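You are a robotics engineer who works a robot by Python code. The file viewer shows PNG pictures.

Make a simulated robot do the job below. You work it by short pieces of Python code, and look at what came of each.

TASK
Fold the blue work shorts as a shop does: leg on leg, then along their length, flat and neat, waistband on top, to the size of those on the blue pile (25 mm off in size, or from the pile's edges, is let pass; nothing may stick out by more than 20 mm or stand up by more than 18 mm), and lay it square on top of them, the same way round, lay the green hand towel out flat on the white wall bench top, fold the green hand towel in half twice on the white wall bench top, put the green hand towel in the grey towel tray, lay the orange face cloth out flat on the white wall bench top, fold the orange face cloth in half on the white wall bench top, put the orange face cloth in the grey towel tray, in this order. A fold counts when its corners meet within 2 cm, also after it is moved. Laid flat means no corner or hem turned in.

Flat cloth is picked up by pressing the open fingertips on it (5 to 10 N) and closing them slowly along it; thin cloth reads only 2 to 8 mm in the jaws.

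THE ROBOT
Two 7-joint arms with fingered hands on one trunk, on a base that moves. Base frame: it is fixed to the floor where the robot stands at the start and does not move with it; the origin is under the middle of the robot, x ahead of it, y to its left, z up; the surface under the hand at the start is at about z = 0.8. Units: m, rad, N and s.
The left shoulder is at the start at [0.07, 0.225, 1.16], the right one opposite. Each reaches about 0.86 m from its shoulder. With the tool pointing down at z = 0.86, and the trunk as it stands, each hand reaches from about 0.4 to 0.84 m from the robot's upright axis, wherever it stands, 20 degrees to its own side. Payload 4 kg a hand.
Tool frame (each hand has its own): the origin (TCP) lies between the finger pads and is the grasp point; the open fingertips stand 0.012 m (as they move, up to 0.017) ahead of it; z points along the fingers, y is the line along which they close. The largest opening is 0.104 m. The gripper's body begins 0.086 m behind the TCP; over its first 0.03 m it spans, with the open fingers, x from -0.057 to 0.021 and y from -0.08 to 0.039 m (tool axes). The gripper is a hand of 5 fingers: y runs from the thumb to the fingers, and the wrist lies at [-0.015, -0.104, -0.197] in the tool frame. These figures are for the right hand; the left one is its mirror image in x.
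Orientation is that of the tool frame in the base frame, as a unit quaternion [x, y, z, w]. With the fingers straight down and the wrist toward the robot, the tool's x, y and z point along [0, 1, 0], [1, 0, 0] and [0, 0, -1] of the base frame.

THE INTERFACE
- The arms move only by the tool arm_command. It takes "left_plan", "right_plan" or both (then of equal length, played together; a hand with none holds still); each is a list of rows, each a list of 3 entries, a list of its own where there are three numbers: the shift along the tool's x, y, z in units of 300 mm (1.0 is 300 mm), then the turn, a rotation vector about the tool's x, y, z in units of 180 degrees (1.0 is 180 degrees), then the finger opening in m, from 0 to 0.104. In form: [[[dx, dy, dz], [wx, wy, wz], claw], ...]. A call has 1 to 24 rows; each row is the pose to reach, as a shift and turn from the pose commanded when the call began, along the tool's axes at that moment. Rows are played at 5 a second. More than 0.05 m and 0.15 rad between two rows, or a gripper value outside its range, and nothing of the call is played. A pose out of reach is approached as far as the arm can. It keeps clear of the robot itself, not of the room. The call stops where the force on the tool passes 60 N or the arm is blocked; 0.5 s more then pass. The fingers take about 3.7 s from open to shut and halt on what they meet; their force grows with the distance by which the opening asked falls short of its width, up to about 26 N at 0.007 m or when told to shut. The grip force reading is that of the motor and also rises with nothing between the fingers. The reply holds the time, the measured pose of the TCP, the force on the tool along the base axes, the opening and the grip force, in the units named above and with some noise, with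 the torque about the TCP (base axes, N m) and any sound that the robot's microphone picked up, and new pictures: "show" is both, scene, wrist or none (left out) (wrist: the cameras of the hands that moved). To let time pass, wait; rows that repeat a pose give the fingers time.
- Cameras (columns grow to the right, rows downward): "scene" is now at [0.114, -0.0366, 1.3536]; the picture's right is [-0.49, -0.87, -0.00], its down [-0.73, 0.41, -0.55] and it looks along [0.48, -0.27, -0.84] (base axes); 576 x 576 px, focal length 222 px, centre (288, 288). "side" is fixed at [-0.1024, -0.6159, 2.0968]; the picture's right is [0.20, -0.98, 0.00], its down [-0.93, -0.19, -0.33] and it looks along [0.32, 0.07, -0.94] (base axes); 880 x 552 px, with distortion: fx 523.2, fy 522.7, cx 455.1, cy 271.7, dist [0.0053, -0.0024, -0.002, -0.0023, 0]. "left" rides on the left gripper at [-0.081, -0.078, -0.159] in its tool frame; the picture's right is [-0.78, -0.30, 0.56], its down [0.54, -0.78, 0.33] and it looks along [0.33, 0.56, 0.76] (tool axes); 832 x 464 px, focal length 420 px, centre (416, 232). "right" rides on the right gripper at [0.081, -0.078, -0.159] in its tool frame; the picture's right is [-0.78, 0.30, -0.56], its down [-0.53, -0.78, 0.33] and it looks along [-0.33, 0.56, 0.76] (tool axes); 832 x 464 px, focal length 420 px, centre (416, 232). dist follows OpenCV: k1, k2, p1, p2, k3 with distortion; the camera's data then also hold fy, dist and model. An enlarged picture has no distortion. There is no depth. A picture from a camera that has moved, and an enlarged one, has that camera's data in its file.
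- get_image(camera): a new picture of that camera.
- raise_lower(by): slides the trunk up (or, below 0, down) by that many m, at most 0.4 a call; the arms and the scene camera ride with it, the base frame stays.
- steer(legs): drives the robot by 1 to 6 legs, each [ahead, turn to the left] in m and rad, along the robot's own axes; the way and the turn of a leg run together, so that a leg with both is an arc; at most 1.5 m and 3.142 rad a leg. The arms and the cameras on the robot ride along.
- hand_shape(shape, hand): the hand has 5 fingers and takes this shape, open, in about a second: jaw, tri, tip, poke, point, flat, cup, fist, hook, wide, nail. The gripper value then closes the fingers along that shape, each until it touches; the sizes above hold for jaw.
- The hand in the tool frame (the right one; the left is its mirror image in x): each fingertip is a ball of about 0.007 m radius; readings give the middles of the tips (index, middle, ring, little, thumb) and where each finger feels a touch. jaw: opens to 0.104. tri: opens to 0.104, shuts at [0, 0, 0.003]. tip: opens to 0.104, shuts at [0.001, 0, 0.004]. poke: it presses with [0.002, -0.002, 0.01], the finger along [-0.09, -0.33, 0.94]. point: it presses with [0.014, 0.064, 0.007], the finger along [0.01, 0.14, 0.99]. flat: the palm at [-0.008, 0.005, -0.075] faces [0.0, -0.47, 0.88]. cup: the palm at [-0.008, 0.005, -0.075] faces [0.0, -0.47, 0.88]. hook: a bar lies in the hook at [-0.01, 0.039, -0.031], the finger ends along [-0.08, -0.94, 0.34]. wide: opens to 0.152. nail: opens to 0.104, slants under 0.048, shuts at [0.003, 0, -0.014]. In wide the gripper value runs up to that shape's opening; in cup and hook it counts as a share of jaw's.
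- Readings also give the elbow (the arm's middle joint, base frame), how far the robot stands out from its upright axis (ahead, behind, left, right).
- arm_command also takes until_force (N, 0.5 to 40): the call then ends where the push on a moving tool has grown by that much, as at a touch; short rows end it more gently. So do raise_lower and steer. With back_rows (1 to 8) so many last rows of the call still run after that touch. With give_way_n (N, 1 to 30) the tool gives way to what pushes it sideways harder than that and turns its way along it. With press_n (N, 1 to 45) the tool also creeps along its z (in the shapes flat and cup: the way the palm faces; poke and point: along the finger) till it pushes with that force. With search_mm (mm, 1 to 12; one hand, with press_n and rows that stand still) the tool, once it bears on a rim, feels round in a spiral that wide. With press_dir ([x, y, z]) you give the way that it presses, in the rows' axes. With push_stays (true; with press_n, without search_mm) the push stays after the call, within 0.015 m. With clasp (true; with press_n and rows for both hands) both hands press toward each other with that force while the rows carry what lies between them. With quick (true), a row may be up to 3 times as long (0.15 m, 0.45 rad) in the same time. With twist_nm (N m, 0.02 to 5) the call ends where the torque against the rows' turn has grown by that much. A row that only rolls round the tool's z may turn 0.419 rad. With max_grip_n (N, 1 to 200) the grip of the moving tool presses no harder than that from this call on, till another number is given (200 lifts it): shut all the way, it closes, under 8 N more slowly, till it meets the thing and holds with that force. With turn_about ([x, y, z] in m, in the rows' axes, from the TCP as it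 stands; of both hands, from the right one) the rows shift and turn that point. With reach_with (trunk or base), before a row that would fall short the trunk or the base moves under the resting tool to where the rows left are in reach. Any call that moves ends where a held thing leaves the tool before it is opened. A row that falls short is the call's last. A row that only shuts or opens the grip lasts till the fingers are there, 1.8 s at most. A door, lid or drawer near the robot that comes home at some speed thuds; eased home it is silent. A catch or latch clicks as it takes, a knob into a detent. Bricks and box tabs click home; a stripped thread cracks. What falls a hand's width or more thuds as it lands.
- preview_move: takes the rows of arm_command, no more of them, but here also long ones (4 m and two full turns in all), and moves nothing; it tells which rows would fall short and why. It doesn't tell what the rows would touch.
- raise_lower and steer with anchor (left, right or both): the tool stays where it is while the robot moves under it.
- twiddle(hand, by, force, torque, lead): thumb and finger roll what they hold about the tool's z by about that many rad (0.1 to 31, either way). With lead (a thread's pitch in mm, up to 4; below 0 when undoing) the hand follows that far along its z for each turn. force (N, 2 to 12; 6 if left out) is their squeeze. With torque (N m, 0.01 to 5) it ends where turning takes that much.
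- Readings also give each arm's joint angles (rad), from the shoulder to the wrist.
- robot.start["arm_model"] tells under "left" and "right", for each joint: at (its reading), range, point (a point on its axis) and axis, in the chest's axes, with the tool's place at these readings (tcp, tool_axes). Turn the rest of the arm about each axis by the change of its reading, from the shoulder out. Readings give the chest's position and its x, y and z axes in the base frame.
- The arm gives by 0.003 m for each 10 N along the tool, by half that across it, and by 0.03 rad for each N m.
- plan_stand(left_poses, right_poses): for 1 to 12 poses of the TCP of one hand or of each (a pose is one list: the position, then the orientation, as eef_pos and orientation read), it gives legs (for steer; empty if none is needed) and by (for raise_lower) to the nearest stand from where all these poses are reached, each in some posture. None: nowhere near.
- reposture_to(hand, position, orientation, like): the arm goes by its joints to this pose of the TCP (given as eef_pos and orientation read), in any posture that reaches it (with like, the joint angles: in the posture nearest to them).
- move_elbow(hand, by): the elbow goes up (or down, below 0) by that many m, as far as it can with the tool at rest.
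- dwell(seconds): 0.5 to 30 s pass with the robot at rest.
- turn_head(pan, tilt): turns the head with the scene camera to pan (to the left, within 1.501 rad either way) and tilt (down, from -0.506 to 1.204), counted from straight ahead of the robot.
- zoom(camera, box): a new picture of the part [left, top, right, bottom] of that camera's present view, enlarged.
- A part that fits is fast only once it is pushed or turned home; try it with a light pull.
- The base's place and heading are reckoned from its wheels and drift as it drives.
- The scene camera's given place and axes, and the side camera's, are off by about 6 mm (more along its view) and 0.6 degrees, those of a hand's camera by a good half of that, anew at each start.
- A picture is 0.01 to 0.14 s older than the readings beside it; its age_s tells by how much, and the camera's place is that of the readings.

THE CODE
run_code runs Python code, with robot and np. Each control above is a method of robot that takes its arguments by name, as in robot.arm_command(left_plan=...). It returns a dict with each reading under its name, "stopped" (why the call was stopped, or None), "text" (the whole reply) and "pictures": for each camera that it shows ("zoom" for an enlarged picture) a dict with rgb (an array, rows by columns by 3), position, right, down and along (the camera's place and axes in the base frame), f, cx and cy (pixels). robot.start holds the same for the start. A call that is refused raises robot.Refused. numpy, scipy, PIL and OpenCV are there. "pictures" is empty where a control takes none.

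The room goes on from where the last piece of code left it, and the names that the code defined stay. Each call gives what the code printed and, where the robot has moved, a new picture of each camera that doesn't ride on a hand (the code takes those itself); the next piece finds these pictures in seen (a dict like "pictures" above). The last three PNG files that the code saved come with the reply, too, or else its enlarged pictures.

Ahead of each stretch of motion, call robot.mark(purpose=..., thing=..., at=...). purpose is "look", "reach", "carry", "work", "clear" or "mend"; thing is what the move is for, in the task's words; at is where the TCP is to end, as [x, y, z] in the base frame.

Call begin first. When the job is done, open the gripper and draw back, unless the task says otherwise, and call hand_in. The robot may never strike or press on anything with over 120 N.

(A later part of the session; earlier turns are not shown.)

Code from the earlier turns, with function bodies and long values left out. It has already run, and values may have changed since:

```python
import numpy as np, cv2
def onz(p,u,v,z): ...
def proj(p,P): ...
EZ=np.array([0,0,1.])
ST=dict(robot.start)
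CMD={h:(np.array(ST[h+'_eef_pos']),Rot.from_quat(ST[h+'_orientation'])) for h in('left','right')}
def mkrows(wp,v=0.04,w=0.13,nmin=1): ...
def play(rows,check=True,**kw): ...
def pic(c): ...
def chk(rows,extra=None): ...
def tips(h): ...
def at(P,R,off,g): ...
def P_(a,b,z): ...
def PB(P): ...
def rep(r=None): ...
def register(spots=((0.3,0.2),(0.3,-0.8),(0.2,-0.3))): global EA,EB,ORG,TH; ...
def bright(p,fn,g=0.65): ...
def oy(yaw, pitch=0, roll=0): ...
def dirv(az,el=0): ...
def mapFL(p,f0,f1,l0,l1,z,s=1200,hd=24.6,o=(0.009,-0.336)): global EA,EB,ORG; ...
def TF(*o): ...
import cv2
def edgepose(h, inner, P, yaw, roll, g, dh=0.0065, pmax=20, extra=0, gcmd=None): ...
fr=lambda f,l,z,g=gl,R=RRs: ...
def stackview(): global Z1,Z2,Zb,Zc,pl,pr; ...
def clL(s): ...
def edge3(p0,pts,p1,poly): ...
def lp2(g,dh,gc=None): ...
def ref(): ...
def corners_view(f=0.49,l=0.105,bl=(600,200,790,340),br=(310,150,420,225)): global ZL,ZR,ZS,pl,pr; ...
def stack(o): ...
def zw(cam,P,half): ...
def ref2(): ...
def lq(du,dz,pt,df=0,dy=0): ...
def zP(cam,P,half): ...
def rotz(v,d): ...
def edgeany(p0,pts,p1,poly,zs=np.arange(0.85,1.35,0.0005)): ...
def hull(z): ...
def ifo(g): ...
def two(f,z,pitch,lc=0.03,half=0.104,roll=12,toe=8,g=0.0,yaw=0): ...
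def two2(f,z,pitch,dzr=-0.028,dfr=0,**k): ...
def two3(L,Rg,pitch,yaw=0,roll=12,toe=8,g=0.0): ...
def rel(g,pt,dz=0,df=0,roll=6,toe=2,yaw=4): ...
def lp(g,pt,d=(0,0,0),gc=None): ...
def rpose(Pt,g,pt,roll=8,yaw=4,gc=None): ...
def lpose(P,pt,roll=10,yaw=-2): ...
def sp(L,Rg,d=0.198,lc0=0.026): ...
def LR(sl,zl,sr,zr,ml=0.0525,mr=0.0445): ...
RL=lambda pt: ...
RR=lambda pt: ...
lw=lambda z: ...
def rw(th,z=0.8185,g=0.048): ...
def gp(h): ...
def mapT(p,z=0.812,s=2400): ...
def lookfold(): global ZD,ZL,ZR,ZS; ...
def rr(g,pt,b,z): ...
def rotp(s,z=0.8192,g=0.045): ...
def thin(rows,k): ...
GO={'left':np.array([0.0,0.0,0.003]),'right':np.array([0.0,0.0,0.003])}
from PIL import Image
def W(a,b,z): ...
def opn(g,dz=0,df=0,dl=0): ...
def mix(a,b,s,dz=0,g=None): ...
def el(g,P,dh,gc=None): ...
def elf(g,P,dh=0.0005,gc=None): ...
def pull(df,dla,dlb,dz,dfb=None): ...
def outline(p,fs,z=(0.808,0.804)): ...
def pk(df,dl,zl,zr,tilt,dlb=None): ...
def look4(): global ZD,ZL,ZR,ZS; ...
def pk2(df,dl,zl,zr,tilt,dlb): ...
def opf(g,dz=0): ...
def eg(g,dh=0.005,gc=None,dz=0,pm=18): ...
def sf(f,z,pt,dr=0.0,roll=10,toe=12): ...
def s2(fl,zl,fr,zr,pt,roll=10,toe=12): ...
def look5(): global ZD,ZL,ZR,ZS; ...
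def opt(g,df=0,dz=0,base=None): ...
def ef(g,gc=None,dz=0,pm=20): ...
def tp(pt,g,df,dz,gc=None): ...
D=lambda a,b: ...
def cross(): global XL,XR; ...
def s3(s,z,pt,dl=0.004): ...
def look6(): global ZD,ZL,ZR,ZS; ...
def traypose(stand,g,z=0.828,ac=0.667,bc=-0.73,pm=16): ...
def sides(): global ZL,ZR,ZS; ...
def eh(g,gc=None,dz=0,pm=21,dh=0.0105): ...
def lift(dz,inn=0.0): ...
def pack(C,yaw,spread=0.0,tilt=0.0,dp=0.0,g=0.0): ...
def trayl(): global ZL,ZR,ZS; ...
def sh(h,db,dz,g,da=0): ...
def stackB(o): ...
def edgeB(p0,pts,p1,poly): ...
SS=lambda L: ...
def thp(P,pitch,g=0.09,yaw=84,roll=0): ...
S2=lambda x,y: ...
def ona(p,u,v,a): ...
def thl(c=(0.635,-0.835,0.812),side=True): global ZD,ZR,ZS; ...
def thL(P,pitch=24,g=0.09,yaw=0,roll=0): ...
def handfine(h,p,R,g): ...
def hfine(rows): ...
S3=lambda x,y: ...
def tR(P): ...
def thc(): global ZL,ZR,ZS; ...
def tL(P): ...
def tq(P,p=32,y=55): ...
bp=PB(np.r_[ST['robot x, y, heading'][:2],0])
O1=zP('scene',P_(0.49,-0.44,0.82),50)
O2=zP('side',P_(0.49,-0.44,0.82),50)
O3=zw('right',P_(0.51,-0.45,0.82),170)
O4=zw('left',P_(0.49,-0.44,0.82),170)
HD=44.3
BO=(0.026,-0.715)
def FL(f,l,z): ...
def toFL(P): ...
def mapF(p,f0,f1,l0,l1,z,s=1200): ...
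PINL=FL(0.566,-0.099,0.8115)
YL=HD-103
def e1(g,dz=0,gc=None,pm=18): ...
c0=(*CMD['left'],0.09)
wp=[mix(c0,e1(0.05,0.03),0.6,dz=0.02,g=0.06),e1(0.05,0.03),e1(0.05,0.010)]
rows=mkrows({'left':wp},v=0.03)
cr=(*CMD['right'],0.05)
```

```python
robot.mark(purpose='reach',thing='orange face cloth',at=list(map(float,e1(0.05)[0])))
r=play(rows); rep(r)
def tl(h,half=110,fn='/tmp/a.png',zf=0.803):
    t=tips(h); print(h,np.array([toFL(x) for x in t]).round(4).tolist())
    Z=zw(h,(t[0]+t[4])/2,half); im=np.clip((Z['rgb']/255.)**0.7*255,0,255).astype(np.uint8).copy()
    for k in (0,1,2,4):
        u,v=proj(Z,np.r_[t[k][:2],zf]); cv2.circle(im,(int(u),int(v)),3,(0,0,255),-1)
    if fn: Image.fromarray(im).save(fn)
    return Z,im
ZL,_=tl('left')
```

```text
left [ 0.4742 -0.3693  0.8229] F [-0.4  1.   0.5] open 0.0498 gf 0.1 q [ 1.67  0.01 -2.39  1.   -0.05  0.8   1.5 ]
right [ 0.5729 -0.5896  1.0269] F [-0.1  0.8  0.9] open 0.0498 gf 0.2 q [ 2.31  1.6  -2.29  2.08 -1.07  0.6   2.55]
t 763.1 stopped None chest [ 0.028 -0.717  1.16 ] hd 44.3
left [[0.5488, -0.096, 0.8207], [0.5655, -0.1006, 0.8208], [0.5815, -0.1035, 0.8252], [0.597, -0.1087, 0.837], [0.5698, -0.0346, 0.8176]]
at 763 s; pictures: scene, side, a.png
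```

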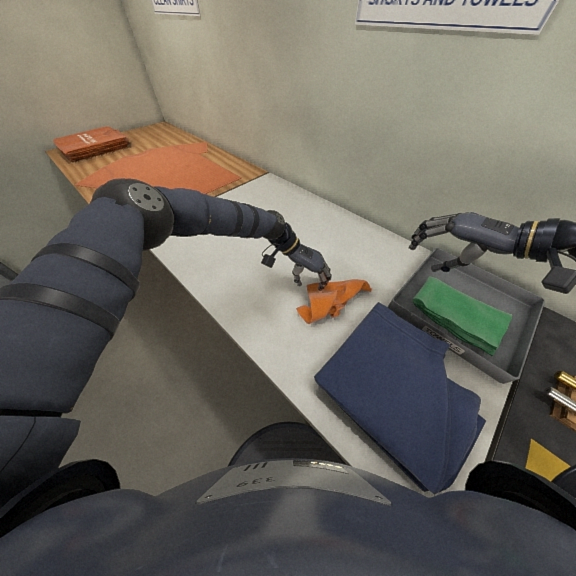

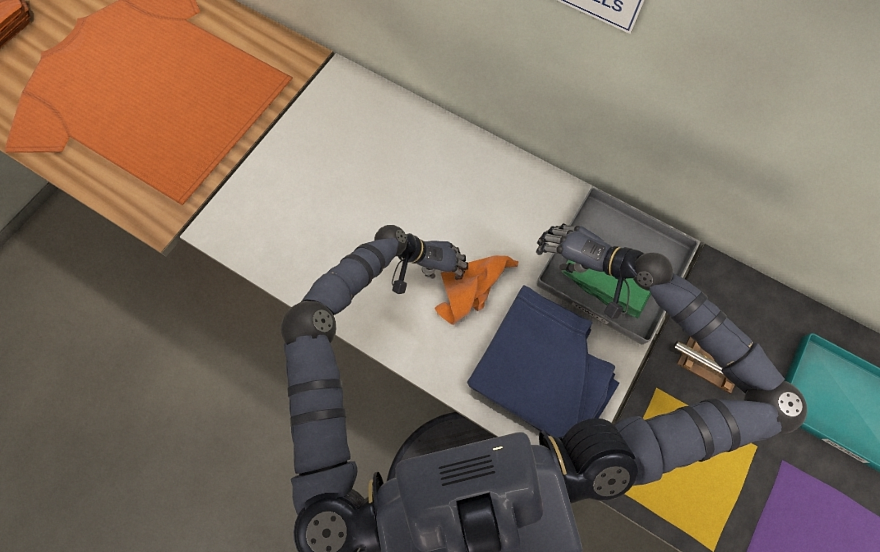

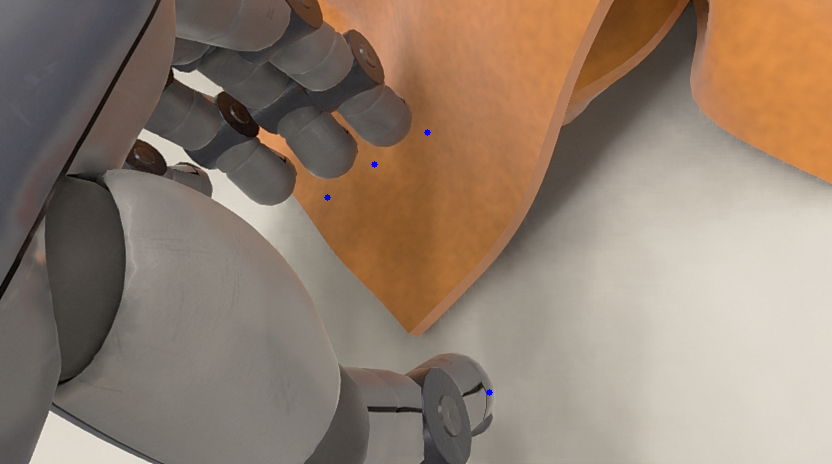

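```python
rows={'left':[e1(0.05,0.004),e1(0.05,0.0),e1(0.05,-0.0015),e1(0.05,-0.0015)]}
robot.mark(purpose='work',thing='orange face cloth',at=list(map(float,e1(0.0)[0])))
r=play(rows); print(r['left_force'],r.get('left_touch'),np.array([toFL(x) for x in tips('left')]).round(4)[:,2])
Fz=r['left_force'][2]; dz=-0.0015 if Fz>4 else -0.0025
gs=list(np.arange(0.045,0.004,-0.005))+[0.0]*4
r=play({'left':[e1(g,dz) for g in gs]}); rep(r); ZL,_=tl('left')
```

```text
[0.4, 0.8, 5.6] [None, None, None, None, [-0.0034, -0.0361, 0.0116]] [0.8121 0.8122 0.8166 0.8284 0.8085]
left [ 0.4847 -0.3849  0.8135] F [0.8 1.5 2.2] open 0.0053 gf 25.8 q [ 1.5   0.09 -2.1   0.95 -0.32  0.84  1.56]
right [ 0.5727 -0.5901  1.0269] F [-0.7 -1.2  0.4] open 0.0498 gf 0.0 q [ 2.3   1.6  -2.28  2.08 -1.07  0.6   2.55]
t 767.5 stopped None chest [ 0.028 -0.717  1.16 ] hd 44.3
left [[0.5442, -0.0926, 0.812], [0.5669, -0.097, 0.8127], [0.5835, -0.0954, 0.8135], [0.5992, -0.0981, 0.8265], [0.5573, -0.0842, 0.8148]]
at 768 s; pictures: scene, side, a.png
```

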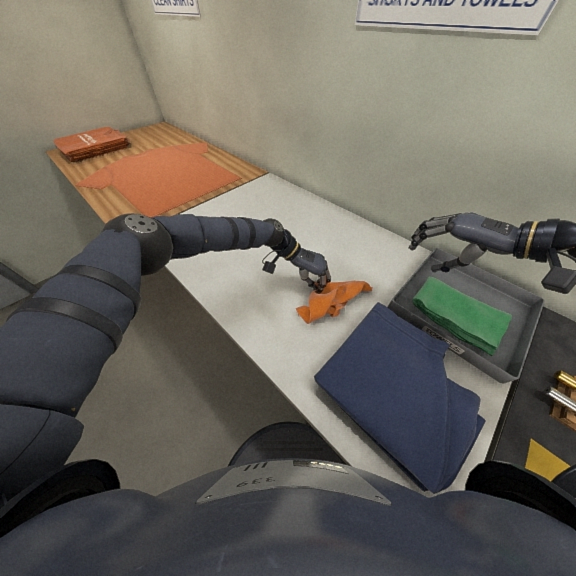

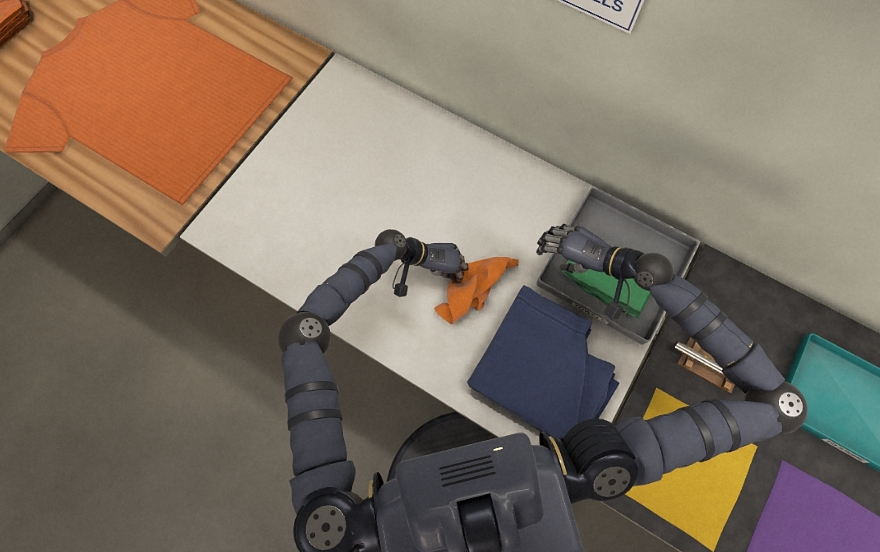

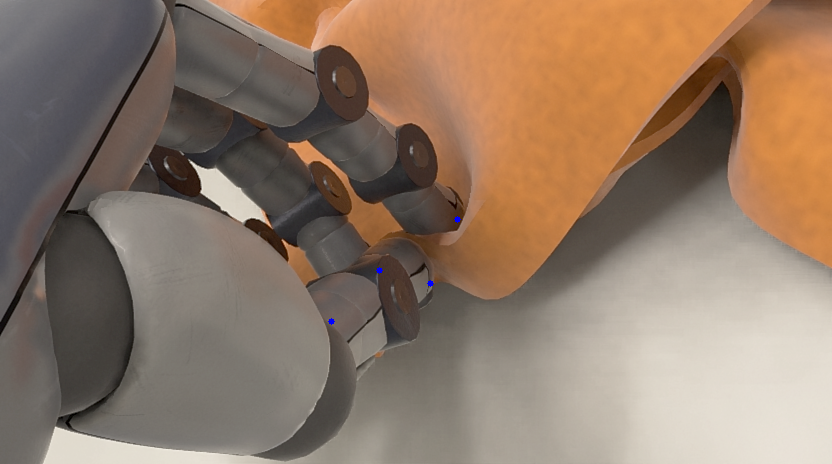

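```python
GO['left']=CMD['left'][1].inv().apply((tips('left')[0]+tips('left')[1]+2*tips('left')[4])/4-np.array(ST['left_eef_pos'])); print(GO['left'])
def lg(P,yaw,pitch,roll=0,g=0.0): return at(FL(*P),oy(HD+yaw,pitch,roll),GO['left'],g)
wp=[lg((0.56,-0.08,0.85),-100,20),lg((0.585,-0.04,0.95),-85,32),lg((0.62,-0.03,1.04),-68,44),lg((0.64,-0.04,1.10),-58,50)]
rows=mkrows({'left':wp},v=0.025); print(len(rows['left']),chk(rows),hfine({'left':rows['left'],'right':[cr]*len(rows['left'])}).min())
robot.mark(purpose='work',thing='orange face cloth',at=list(map(float,wp[-1][0])))
r=play(rows); rep(r)
def hang(c=(0.63,-0.05,0.96),hs=110):
    global O1,O2,O3,O4
    O1=zP('scene',FL(*c),hs); bright(O1,'/tmp/a.png',0.75)
    O2=zP('side',FL(*c),80); bright(O2,'/tmp/b.png',0.75)
    O3=pic('right'); O4=pic('left'); bright({'rgb':np.vstack([O4['rgb'],O3['rgb']])},'/tmp/c.png',0.75)
hang()
```

```text
[-0.00117444  0.00572706  0.00096353]
13 every row is in reach 0.202
left [ 0.5078 -0.2953  1.0965] F [-0.8  2.9 -1.2] open 0.0015 gf 26.2 q [ 1.58  0.64 -1.63  1.62 -0.01  0.03  1.58]
right [ 0.5729 -0.59    1.0268] F [-0.5 -0.6  0.1] open 0.0498 gf 0.1 q [ 2.3   1.6  -2.28  2.08 -1.07  0.6   2.55]
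t 770.6 stopped None chest [ 0.028 -0.717  1.16 ] hd 44.3
at 772 s; pictures: scene, side, a.png, b.png, c.png
```

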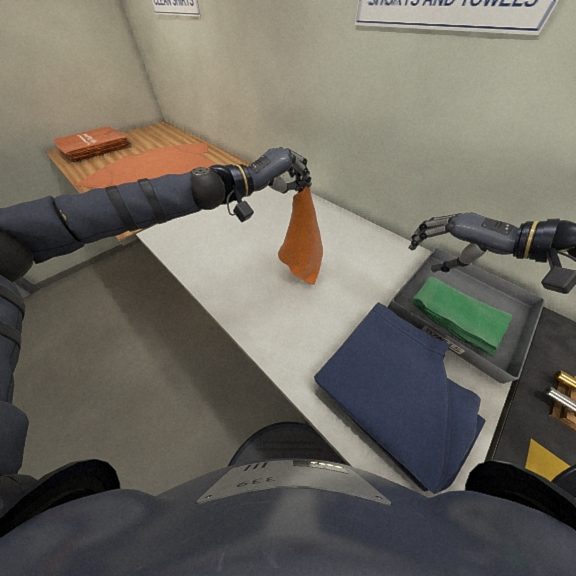

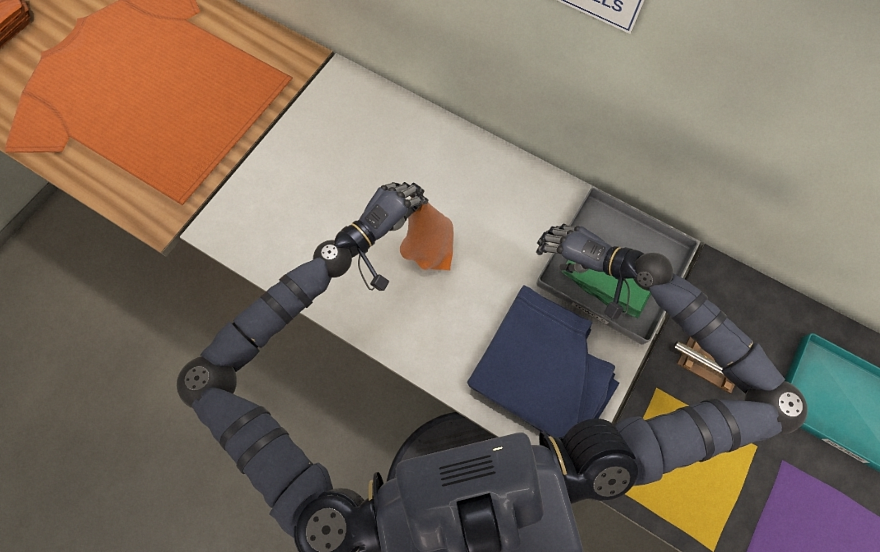

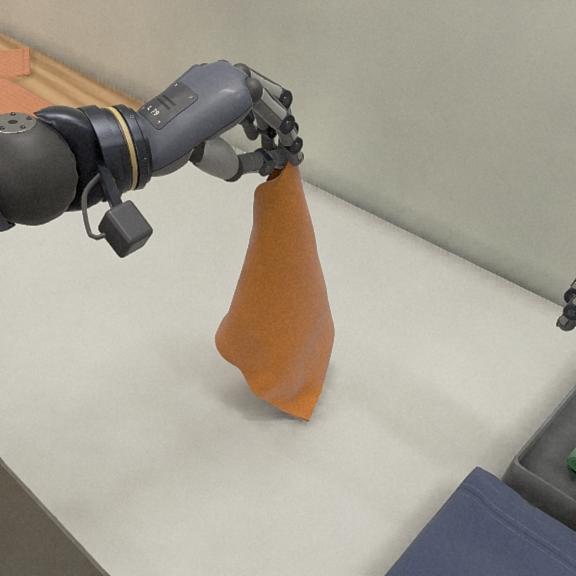

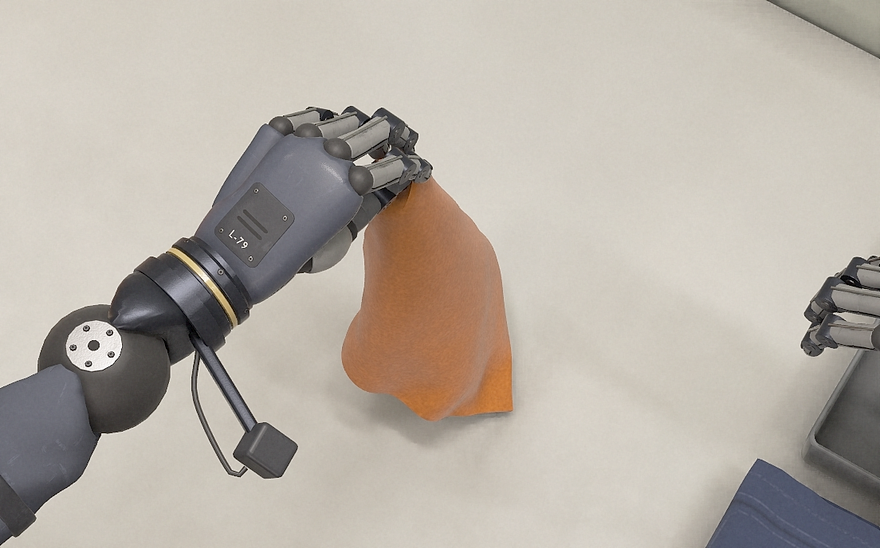

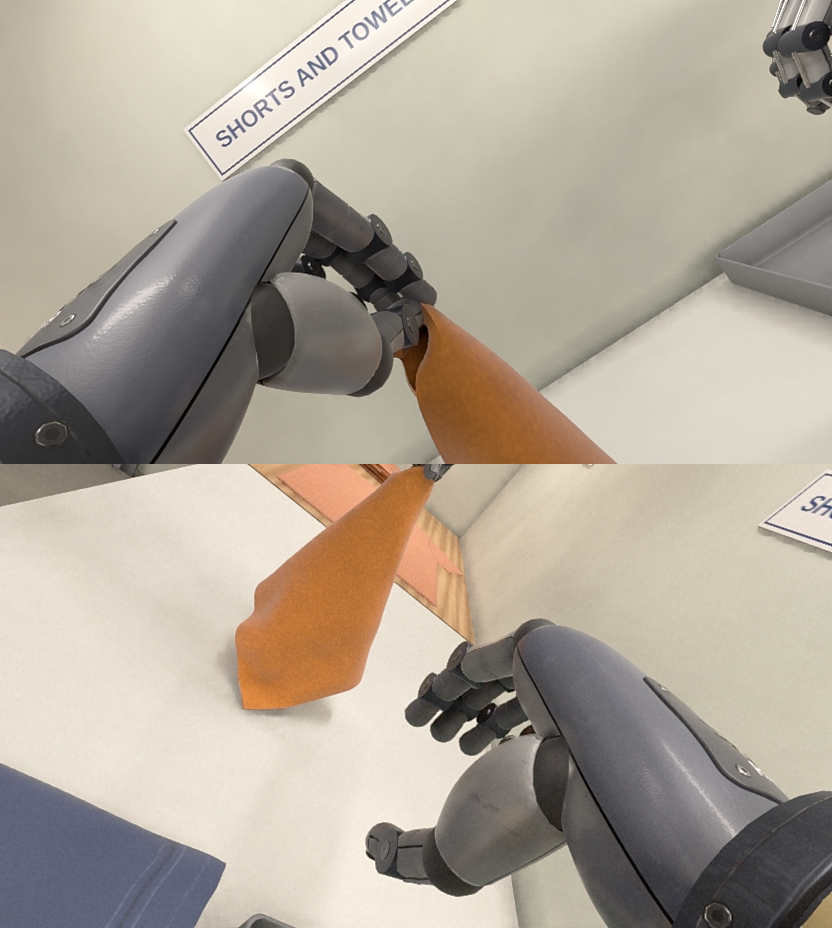

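```python
hang(); print('grip',toFL(gp('left')).round(3))
print('C3');TF((O1,308,420),(O2,512,411),(O3,245,709-464))
print('bulge');TF((O1,250,387),(O2,432,420))
print('left');TF((O1,217,345),(O2,343,362))
print('right',toFL(O3['position']).round(3));TF((O1,334,335),(O3,359,684-464))
Z=zw('right',FL(0.63,-0.04,0.90),150); bright(Z,'/tmp/c.png',0.75)
```

```text
grip [ 0.64 -0.04  1.1 ]
C3
[ 0.581  -0.0847  0.8006] [0.0049 0.0058 0.007 ]
bulge
[ 0.5493 -0.015   0.8944] [0.0078 0.0078]
left
[0.6036 0.0299 0.9037] [0.0004 0.0004]
right [ 0.325 -0.335  1.136]
[ 0.6696 -0.1141  0.8751] [0.0131 0.0131]
at 776 s; pictures: a.png, b.png, c.png
```

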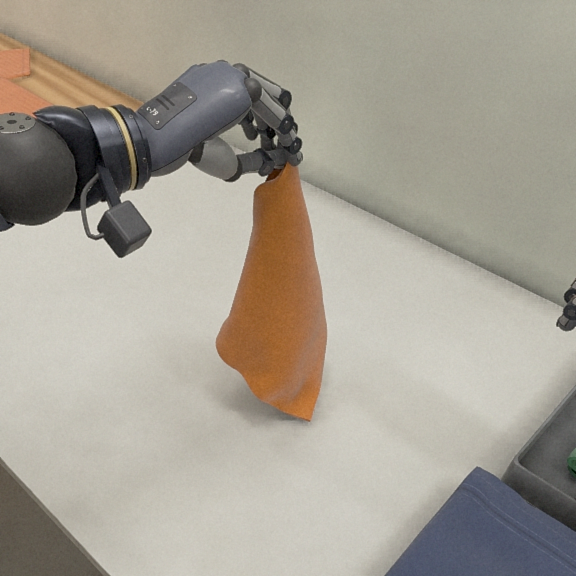

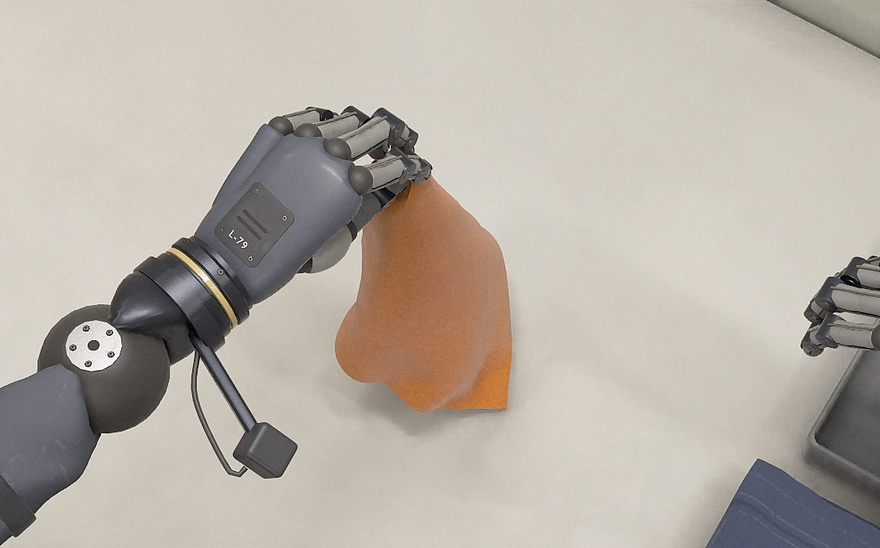

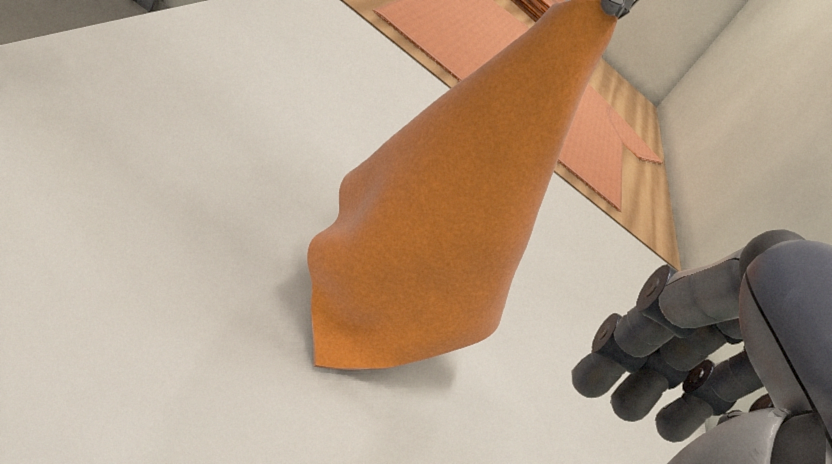

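```python
def hs_(P,az,roll=68,g=0.05,off=(0,0,0)): return at(FL(*P),oy(HD+az-90,0,roll),np.array(off),g)
wl=[lg((0.65,-0.02,1.108),-10,30),lg((0.66,0.0,1.106),42,14)]
c0=(*CMD['right'],0.05); e=hs_((0.50,-0.15,0.96),58)
wr=[mix(c0,e,0.5,dz=0.0),e]
rows=mkrows({'left':wl,'right':wr},v=0.03,w=0.11); print(len(rows['left']),chk(rows),hfine(rows))
print([np.array(handfine('right',*w)[0][:,2]-handfine('right',*w)[1]).min().round(3) for w in rows['right']])
```

```text
17 right hand would fall short: row 14, 15, 16, 17 (row 14: joint 1, 7 at its end (1 is at the shoulder); short by 0.008 m and 0.07 rad; another posture of the arm reaches the last pose; with reach_with the robot looks for a place from which the rows are in reach [0.244 0.241 0.239 0.237 0.236 0.224 0.213 0.202 0.191 0.186 0.184 0.187
 0.182 0.177 0.176 0.18  0.188]
[np.float64(0.997), np.float64(0.993), np.float64(0.989), np.float64(0.984), np.float64(0.981), np.float64(0.977), np.float64(0.974), np.float64(0.97), np.float64(0.968), np.float64(0.965), np.float64(0.962), np.float64(0.954), np.float64(0.947), np.float64(0.939), np.float64(0.931), np.float64(0.924), np.float64(0.917)]
at 776 s; pictures: scene, side
```

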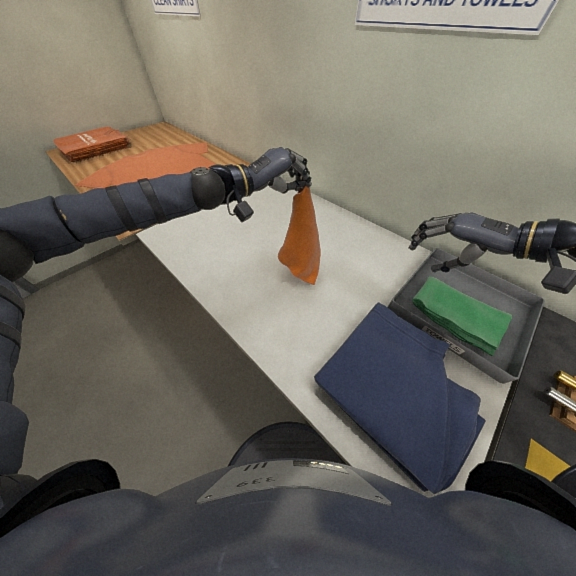

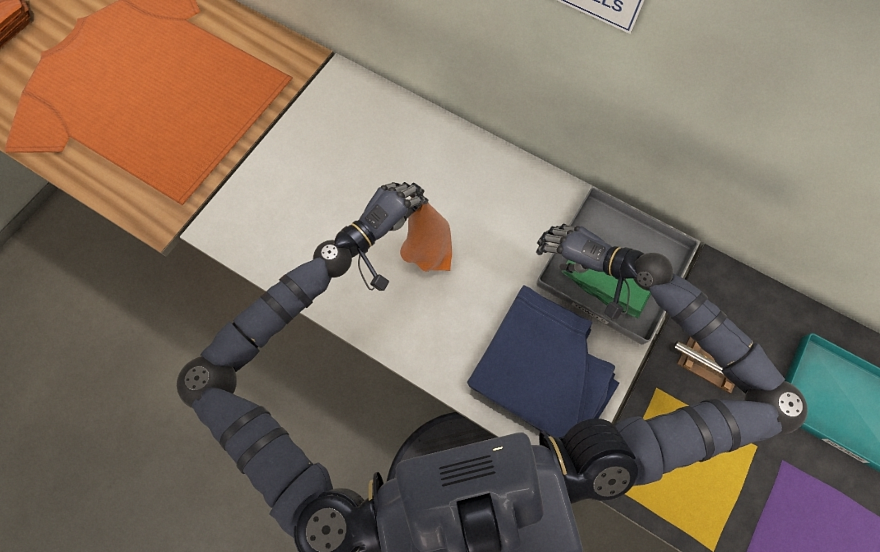

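```python
rows=mkrows({'left':wl},v=0.03,w=0.10); print(len(rows['left']),chk(rows))
robot.mark(purpose='work',thing='orange face cloth',at=list(map(float,wl[-1][0])))
r=play(rows); rep(r); hang((0.65,0.0,0.94),90)
```

```text
19 every row is in reach
left [ 0.4966 -0.2593  1.1055] F [ 0.5 -0.1 -0.6] open 0.0011 gf 26.4 q [ 1.94 -0.08 -1.8   1.07  1.15 -1.75  1.76]
right [ 0.5728 -0.5899  1.0268] F [ 0.5  0.6 -0.1] open 0.0498 gf 0.0 q [ 2.3   1.6  -2.28  2.08 -1.07  0.6   2.55]
t 780.9 stopped None chest [ 0.028 -0.717  1.16 ] hd 44.3
at 782 s; pictures: scene, side, a.png, b.png, c.png
```

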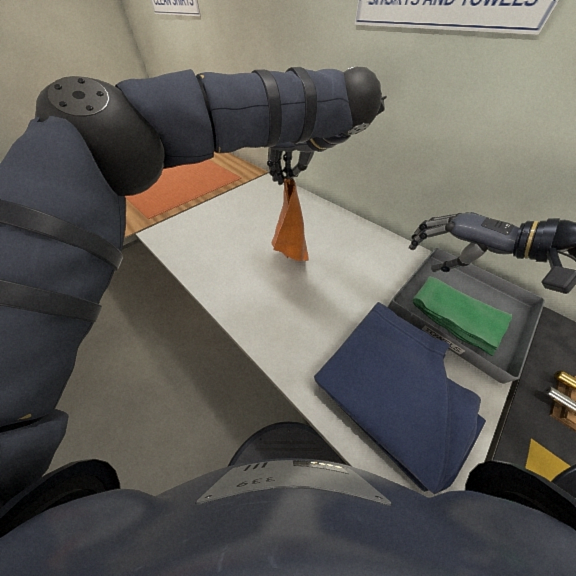

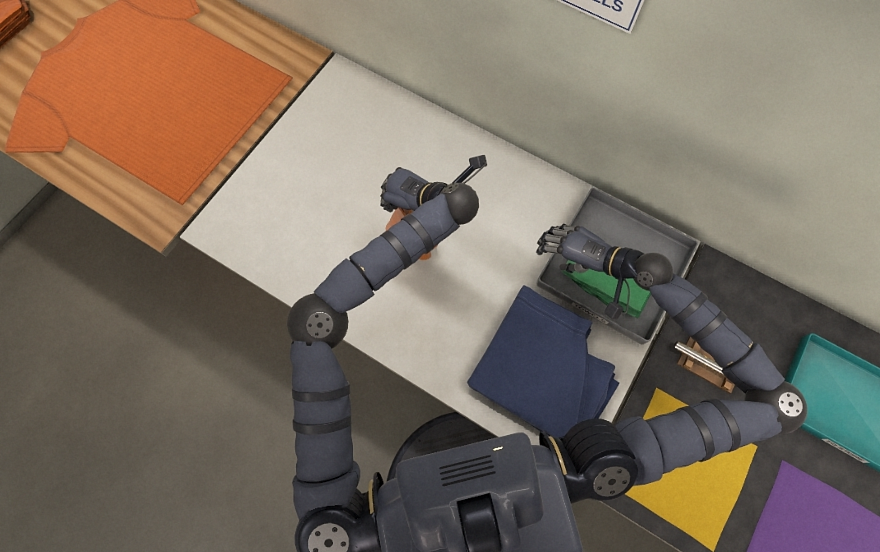

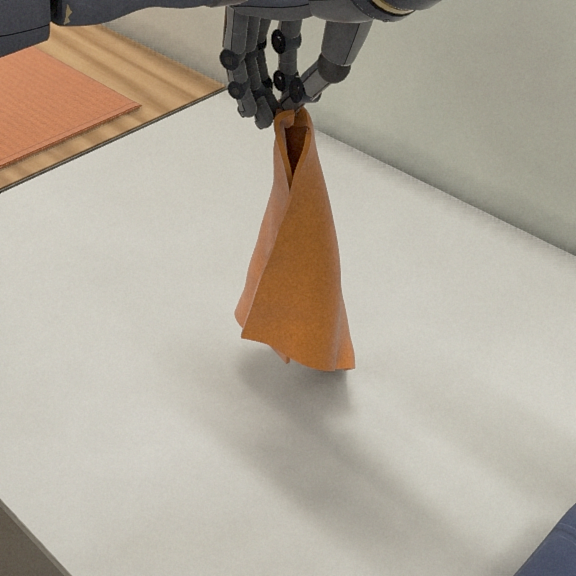

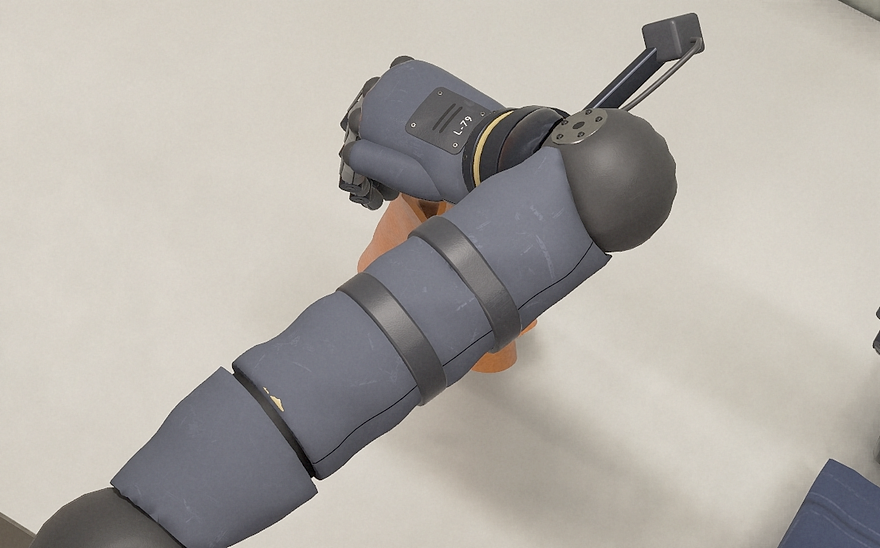

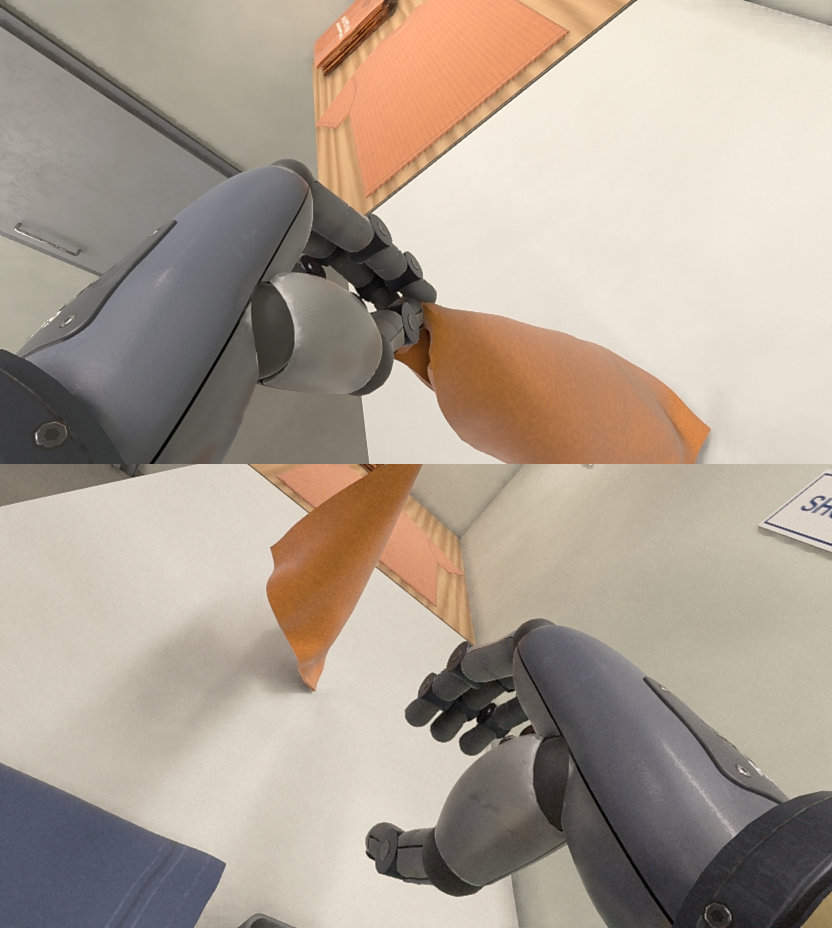

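```python
o=[]
for k in range(3):
    O1=zP('scene',FL(0.62,0.02,0.92),60); O3=zw('right',FL(0.63,0.0,0.90),110)
    o.append(np.hstack([cv2.resize(O1['rgb'],(464,464)),O3['rgb']]))
bright({'rgb':np.vstack(o[::2])},'/tmp/a.png',0.7)
```

```text
at 782 s; pictures: a.png
```

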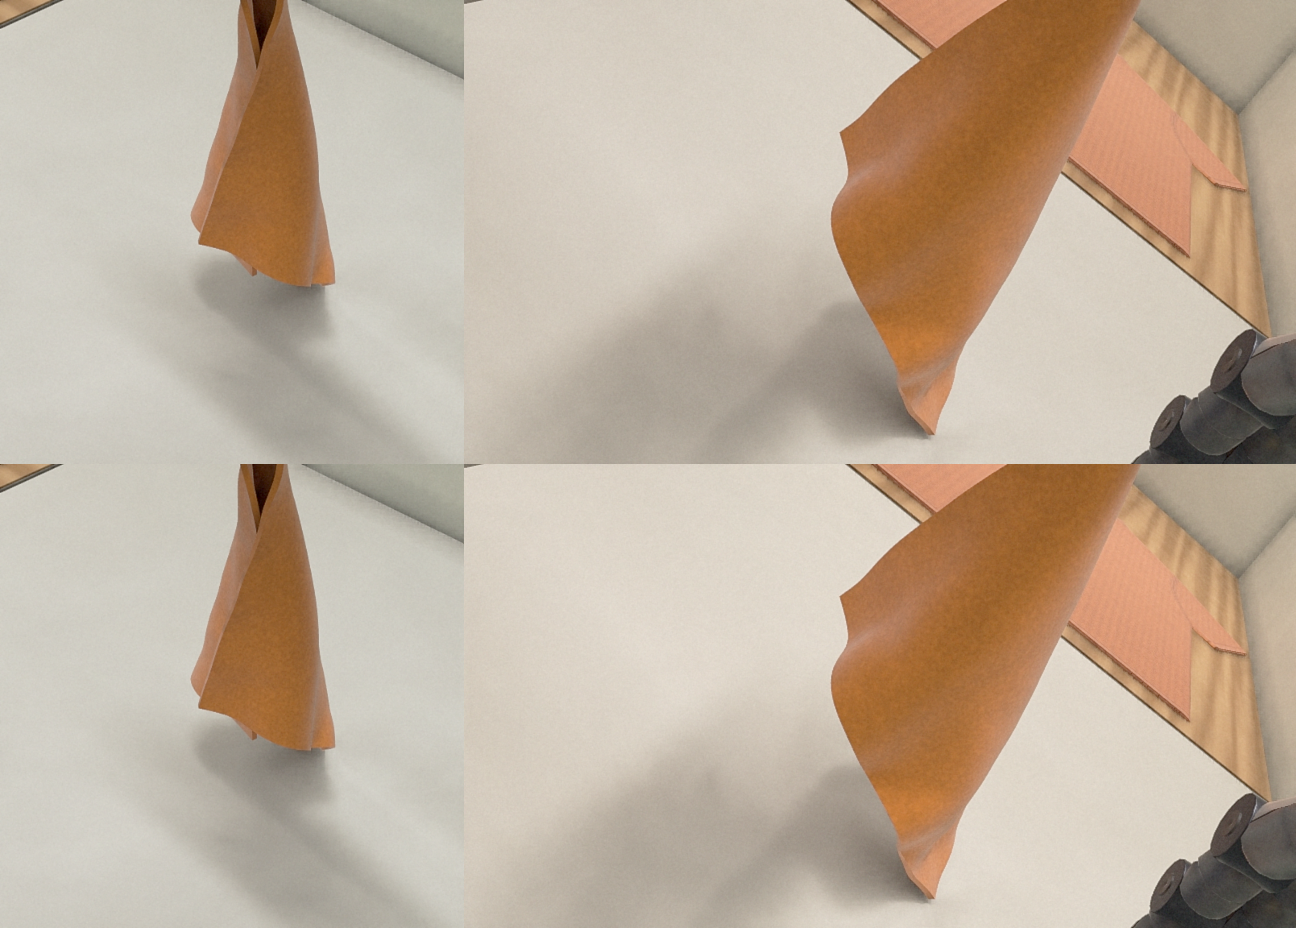

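```python
k=576/464
print('C2');TF((O1,199*k,(708-464)*k),(O3,840-464,596-464))
poly=np.array([(199,708),(215,712),(232,718),(245,730),(260,740),(285,748),(310,748)],float); poly[:,1]-=464; poly*=k
edgeany(O3,[(x-464,y-464) for x,y in [(845,615),(848,637),(838,660),(832,680),(835,705),(850,745)]],O1,poly)
poly=np.array([(199,708),(210,665),(225,615),(242,570),(260,530)],float); poly[:,1]-=464; poly*=k
edgeany(O3,[(x-464,y-464) for x,y in [(858,578),(885,545),(920,522)]],O1,poly)
print('C3');TF((O1,333*k,(747-464)*k),(O3,933-464,899-464))
```

```text
C2
[0.6084 0.0441 0.9236] [0.0021 0.0021]
[0.6192 0.0448 0.9147] 4.6 | [0.6271 0.0435 0.9029] 0.1 | [0.6061 0.0143 0.906 ] 0.2 | [0.6024 0.0054 0.8991] 0.1 | [ 0.6066 -0.0015  0.8891] 0.1 | [ 0.6261 -0.0054  0.8677] 0.1 | 
[0.61   0.0394 0.9407] 0.2 | [0.6086 0.0332 0.9659] 0.2 | [0.6134 0.0266 0.9869] 0.3 | 
C3
[ 0.6861 -0.0677  0.8084] [0.0041 0.0041]
at 782 s; pictures: none, as the robot has not moved
```

```python
wl=[lg((0.63,0.02,1.11),-15,20),lg((0.585,0.05,1.11),-75,18),lg((0.55,0.06,1.106),-130,14)]
for roll in (45,55,65):
    c0=(*CMD['right'],0.05); e=hs_((0.605,-0.10,0.955),92,roll,0.04)
    wr=[mix(c0,e,0.25),mix(c0,e,0.6),e]
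    rows=mkrows({'left':wl,'right':wr},v=0.03,w=0.135); print(roll,len(rows['left']),chk(rows),hfine(rows).min())
```

```text
45 23 every row is in reach 0.15
55 23 every row is in reach 0.18
65 23 every row is in reach 0.188
at 782 s; pictures: scene, side
```

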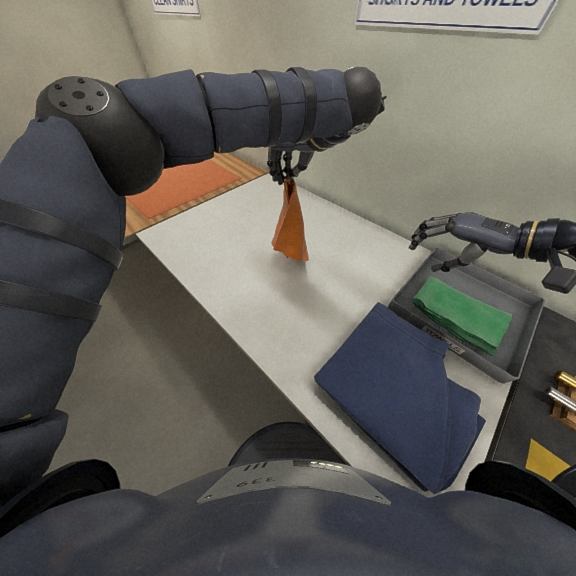

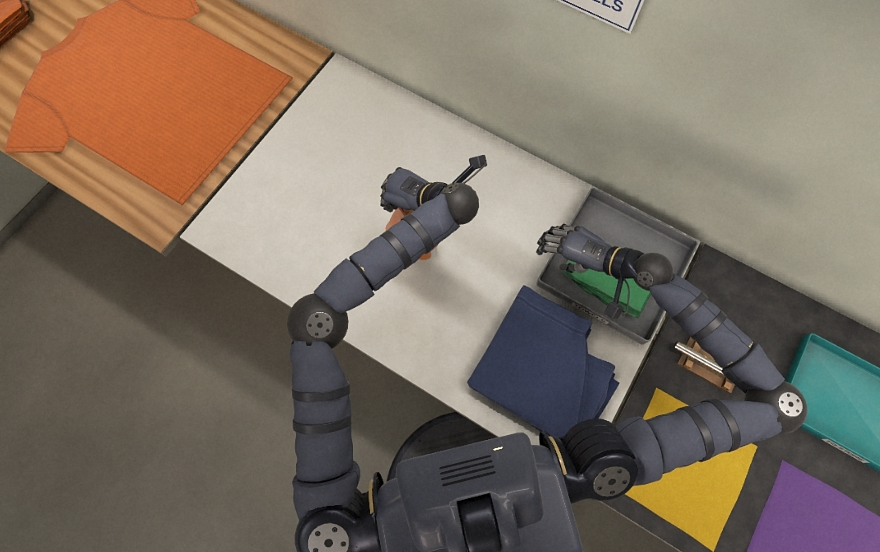

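```python
c0=(*CMD['right'],0.05); e=hs_((0.605,-0.10,0.955),92,58,0.04)
wr=[mix(c0,e,0.25),mix(c0,e,0.6),e]
rows=mkrows({'left':wl,'right':wr},v=0.03,w=0.13)
robot.mark(purpose='reach',thing='second corner of the orange face cloth',at=list(map(float,e[0])))
r=play(rows); rep(r)
def hang2(c):
    global O1,O2,O3,O4
    O1=zP('scene',FL(*c),70); O2=zP('side',FL(*c),60); O3=zw('right',FL(*c),170); O4=zw('left',FL(*c),170)
    bright(O1,'/tmp/a.png',0.75); bright(O2,'/tmp/b.png',0.75); bright({'rgb':np.vstack([O4['rgb'],O3['rgb']])},'/tmp/c.png',0.7)
hang2((0.58,0.0,0.94))
```

```text
left [ 0.3782 -0.2814  1.1062] F [ 0.7  1.6 -1.1] open 0.0015 gf 25.7 q [ 1.67  0.29 -1.33  0.8   2.38 -1.88 -1.49]
right [ 0.5286 -0.3642  0.9549] F [-0.  -0.5  2. ] open 0.0395 gf 0.0 q [ 1.68  0.87 -2.08  1.69 -0.14  0.07  2.91]
t 787.2 stopped None chest [ 0.028 -0.717  1.16 ] hd 44.3
at 788 s; pictures: scene, side, a.png, b.png, c.png
```

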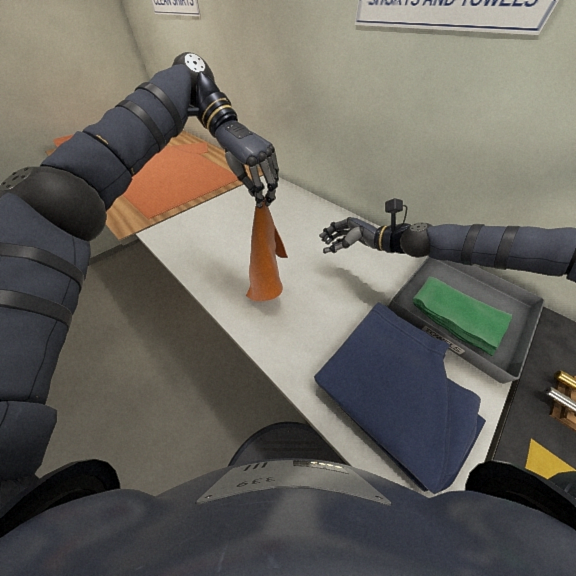

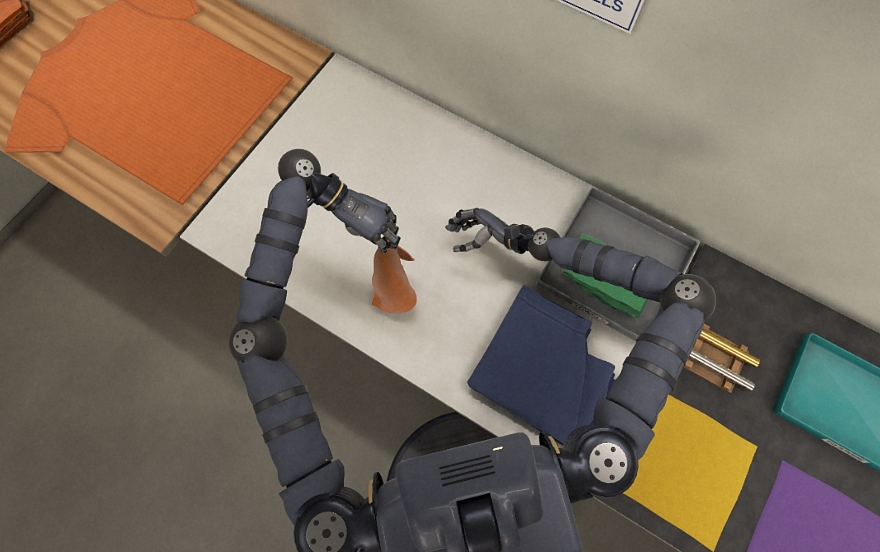

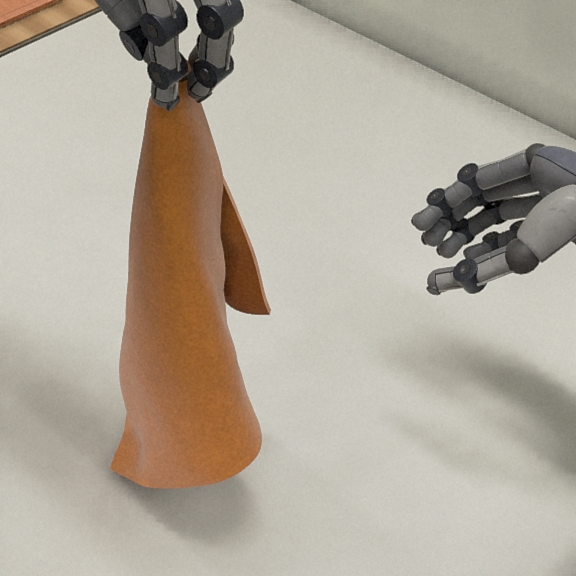

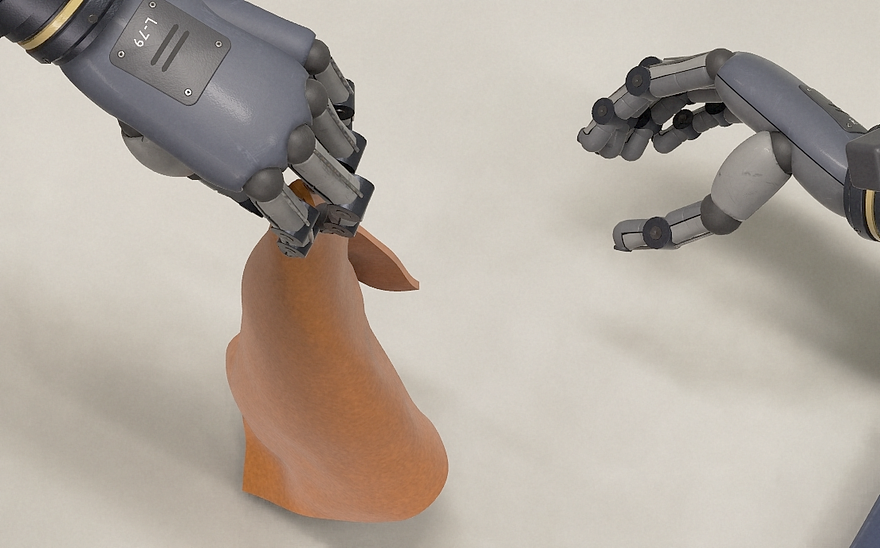

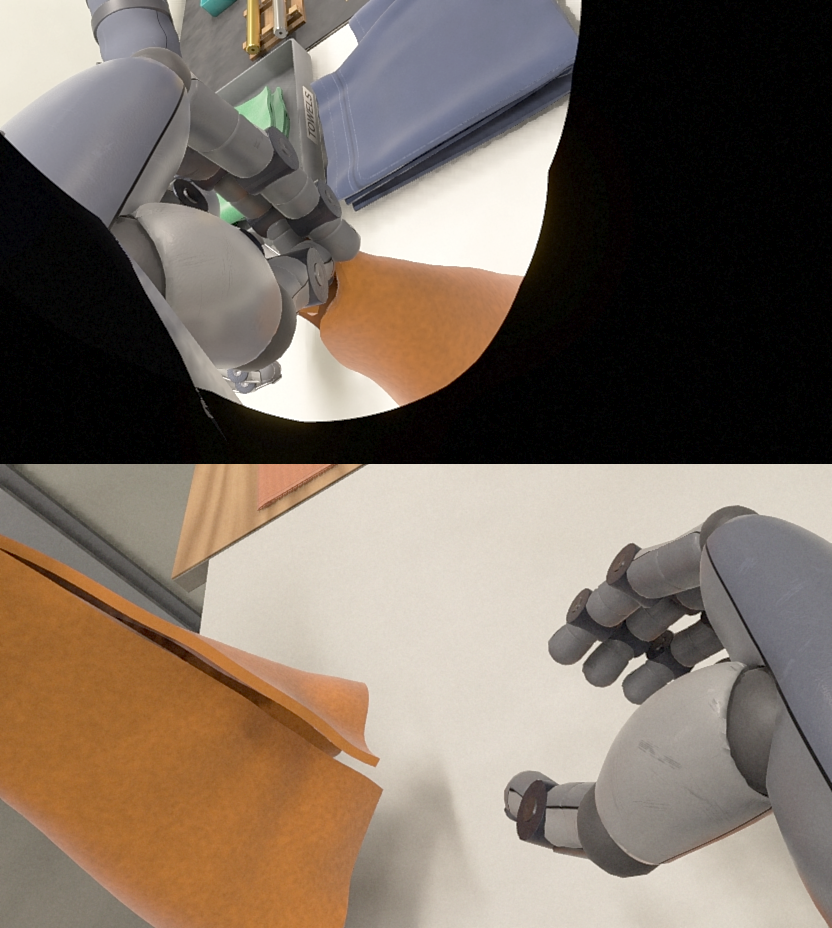

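```python
hang2((0.58,0.0,0.94))
import copy
im=np.hstack([cv2.resize(O1['rgb'][200:380,180:360],None,fx=3,fy=3),cv2.resize(O2['rgb'][180:360,300:480],None,fx=3,fy=3),cv2.resize(O3['rgb'][190:370,260:440],None,fx=3,fy=3)]); bright({'rgb':im},'/tmp/a.png',0.7)
```

```text
at 790 s; pictures: b.png, c.png, a.png
```

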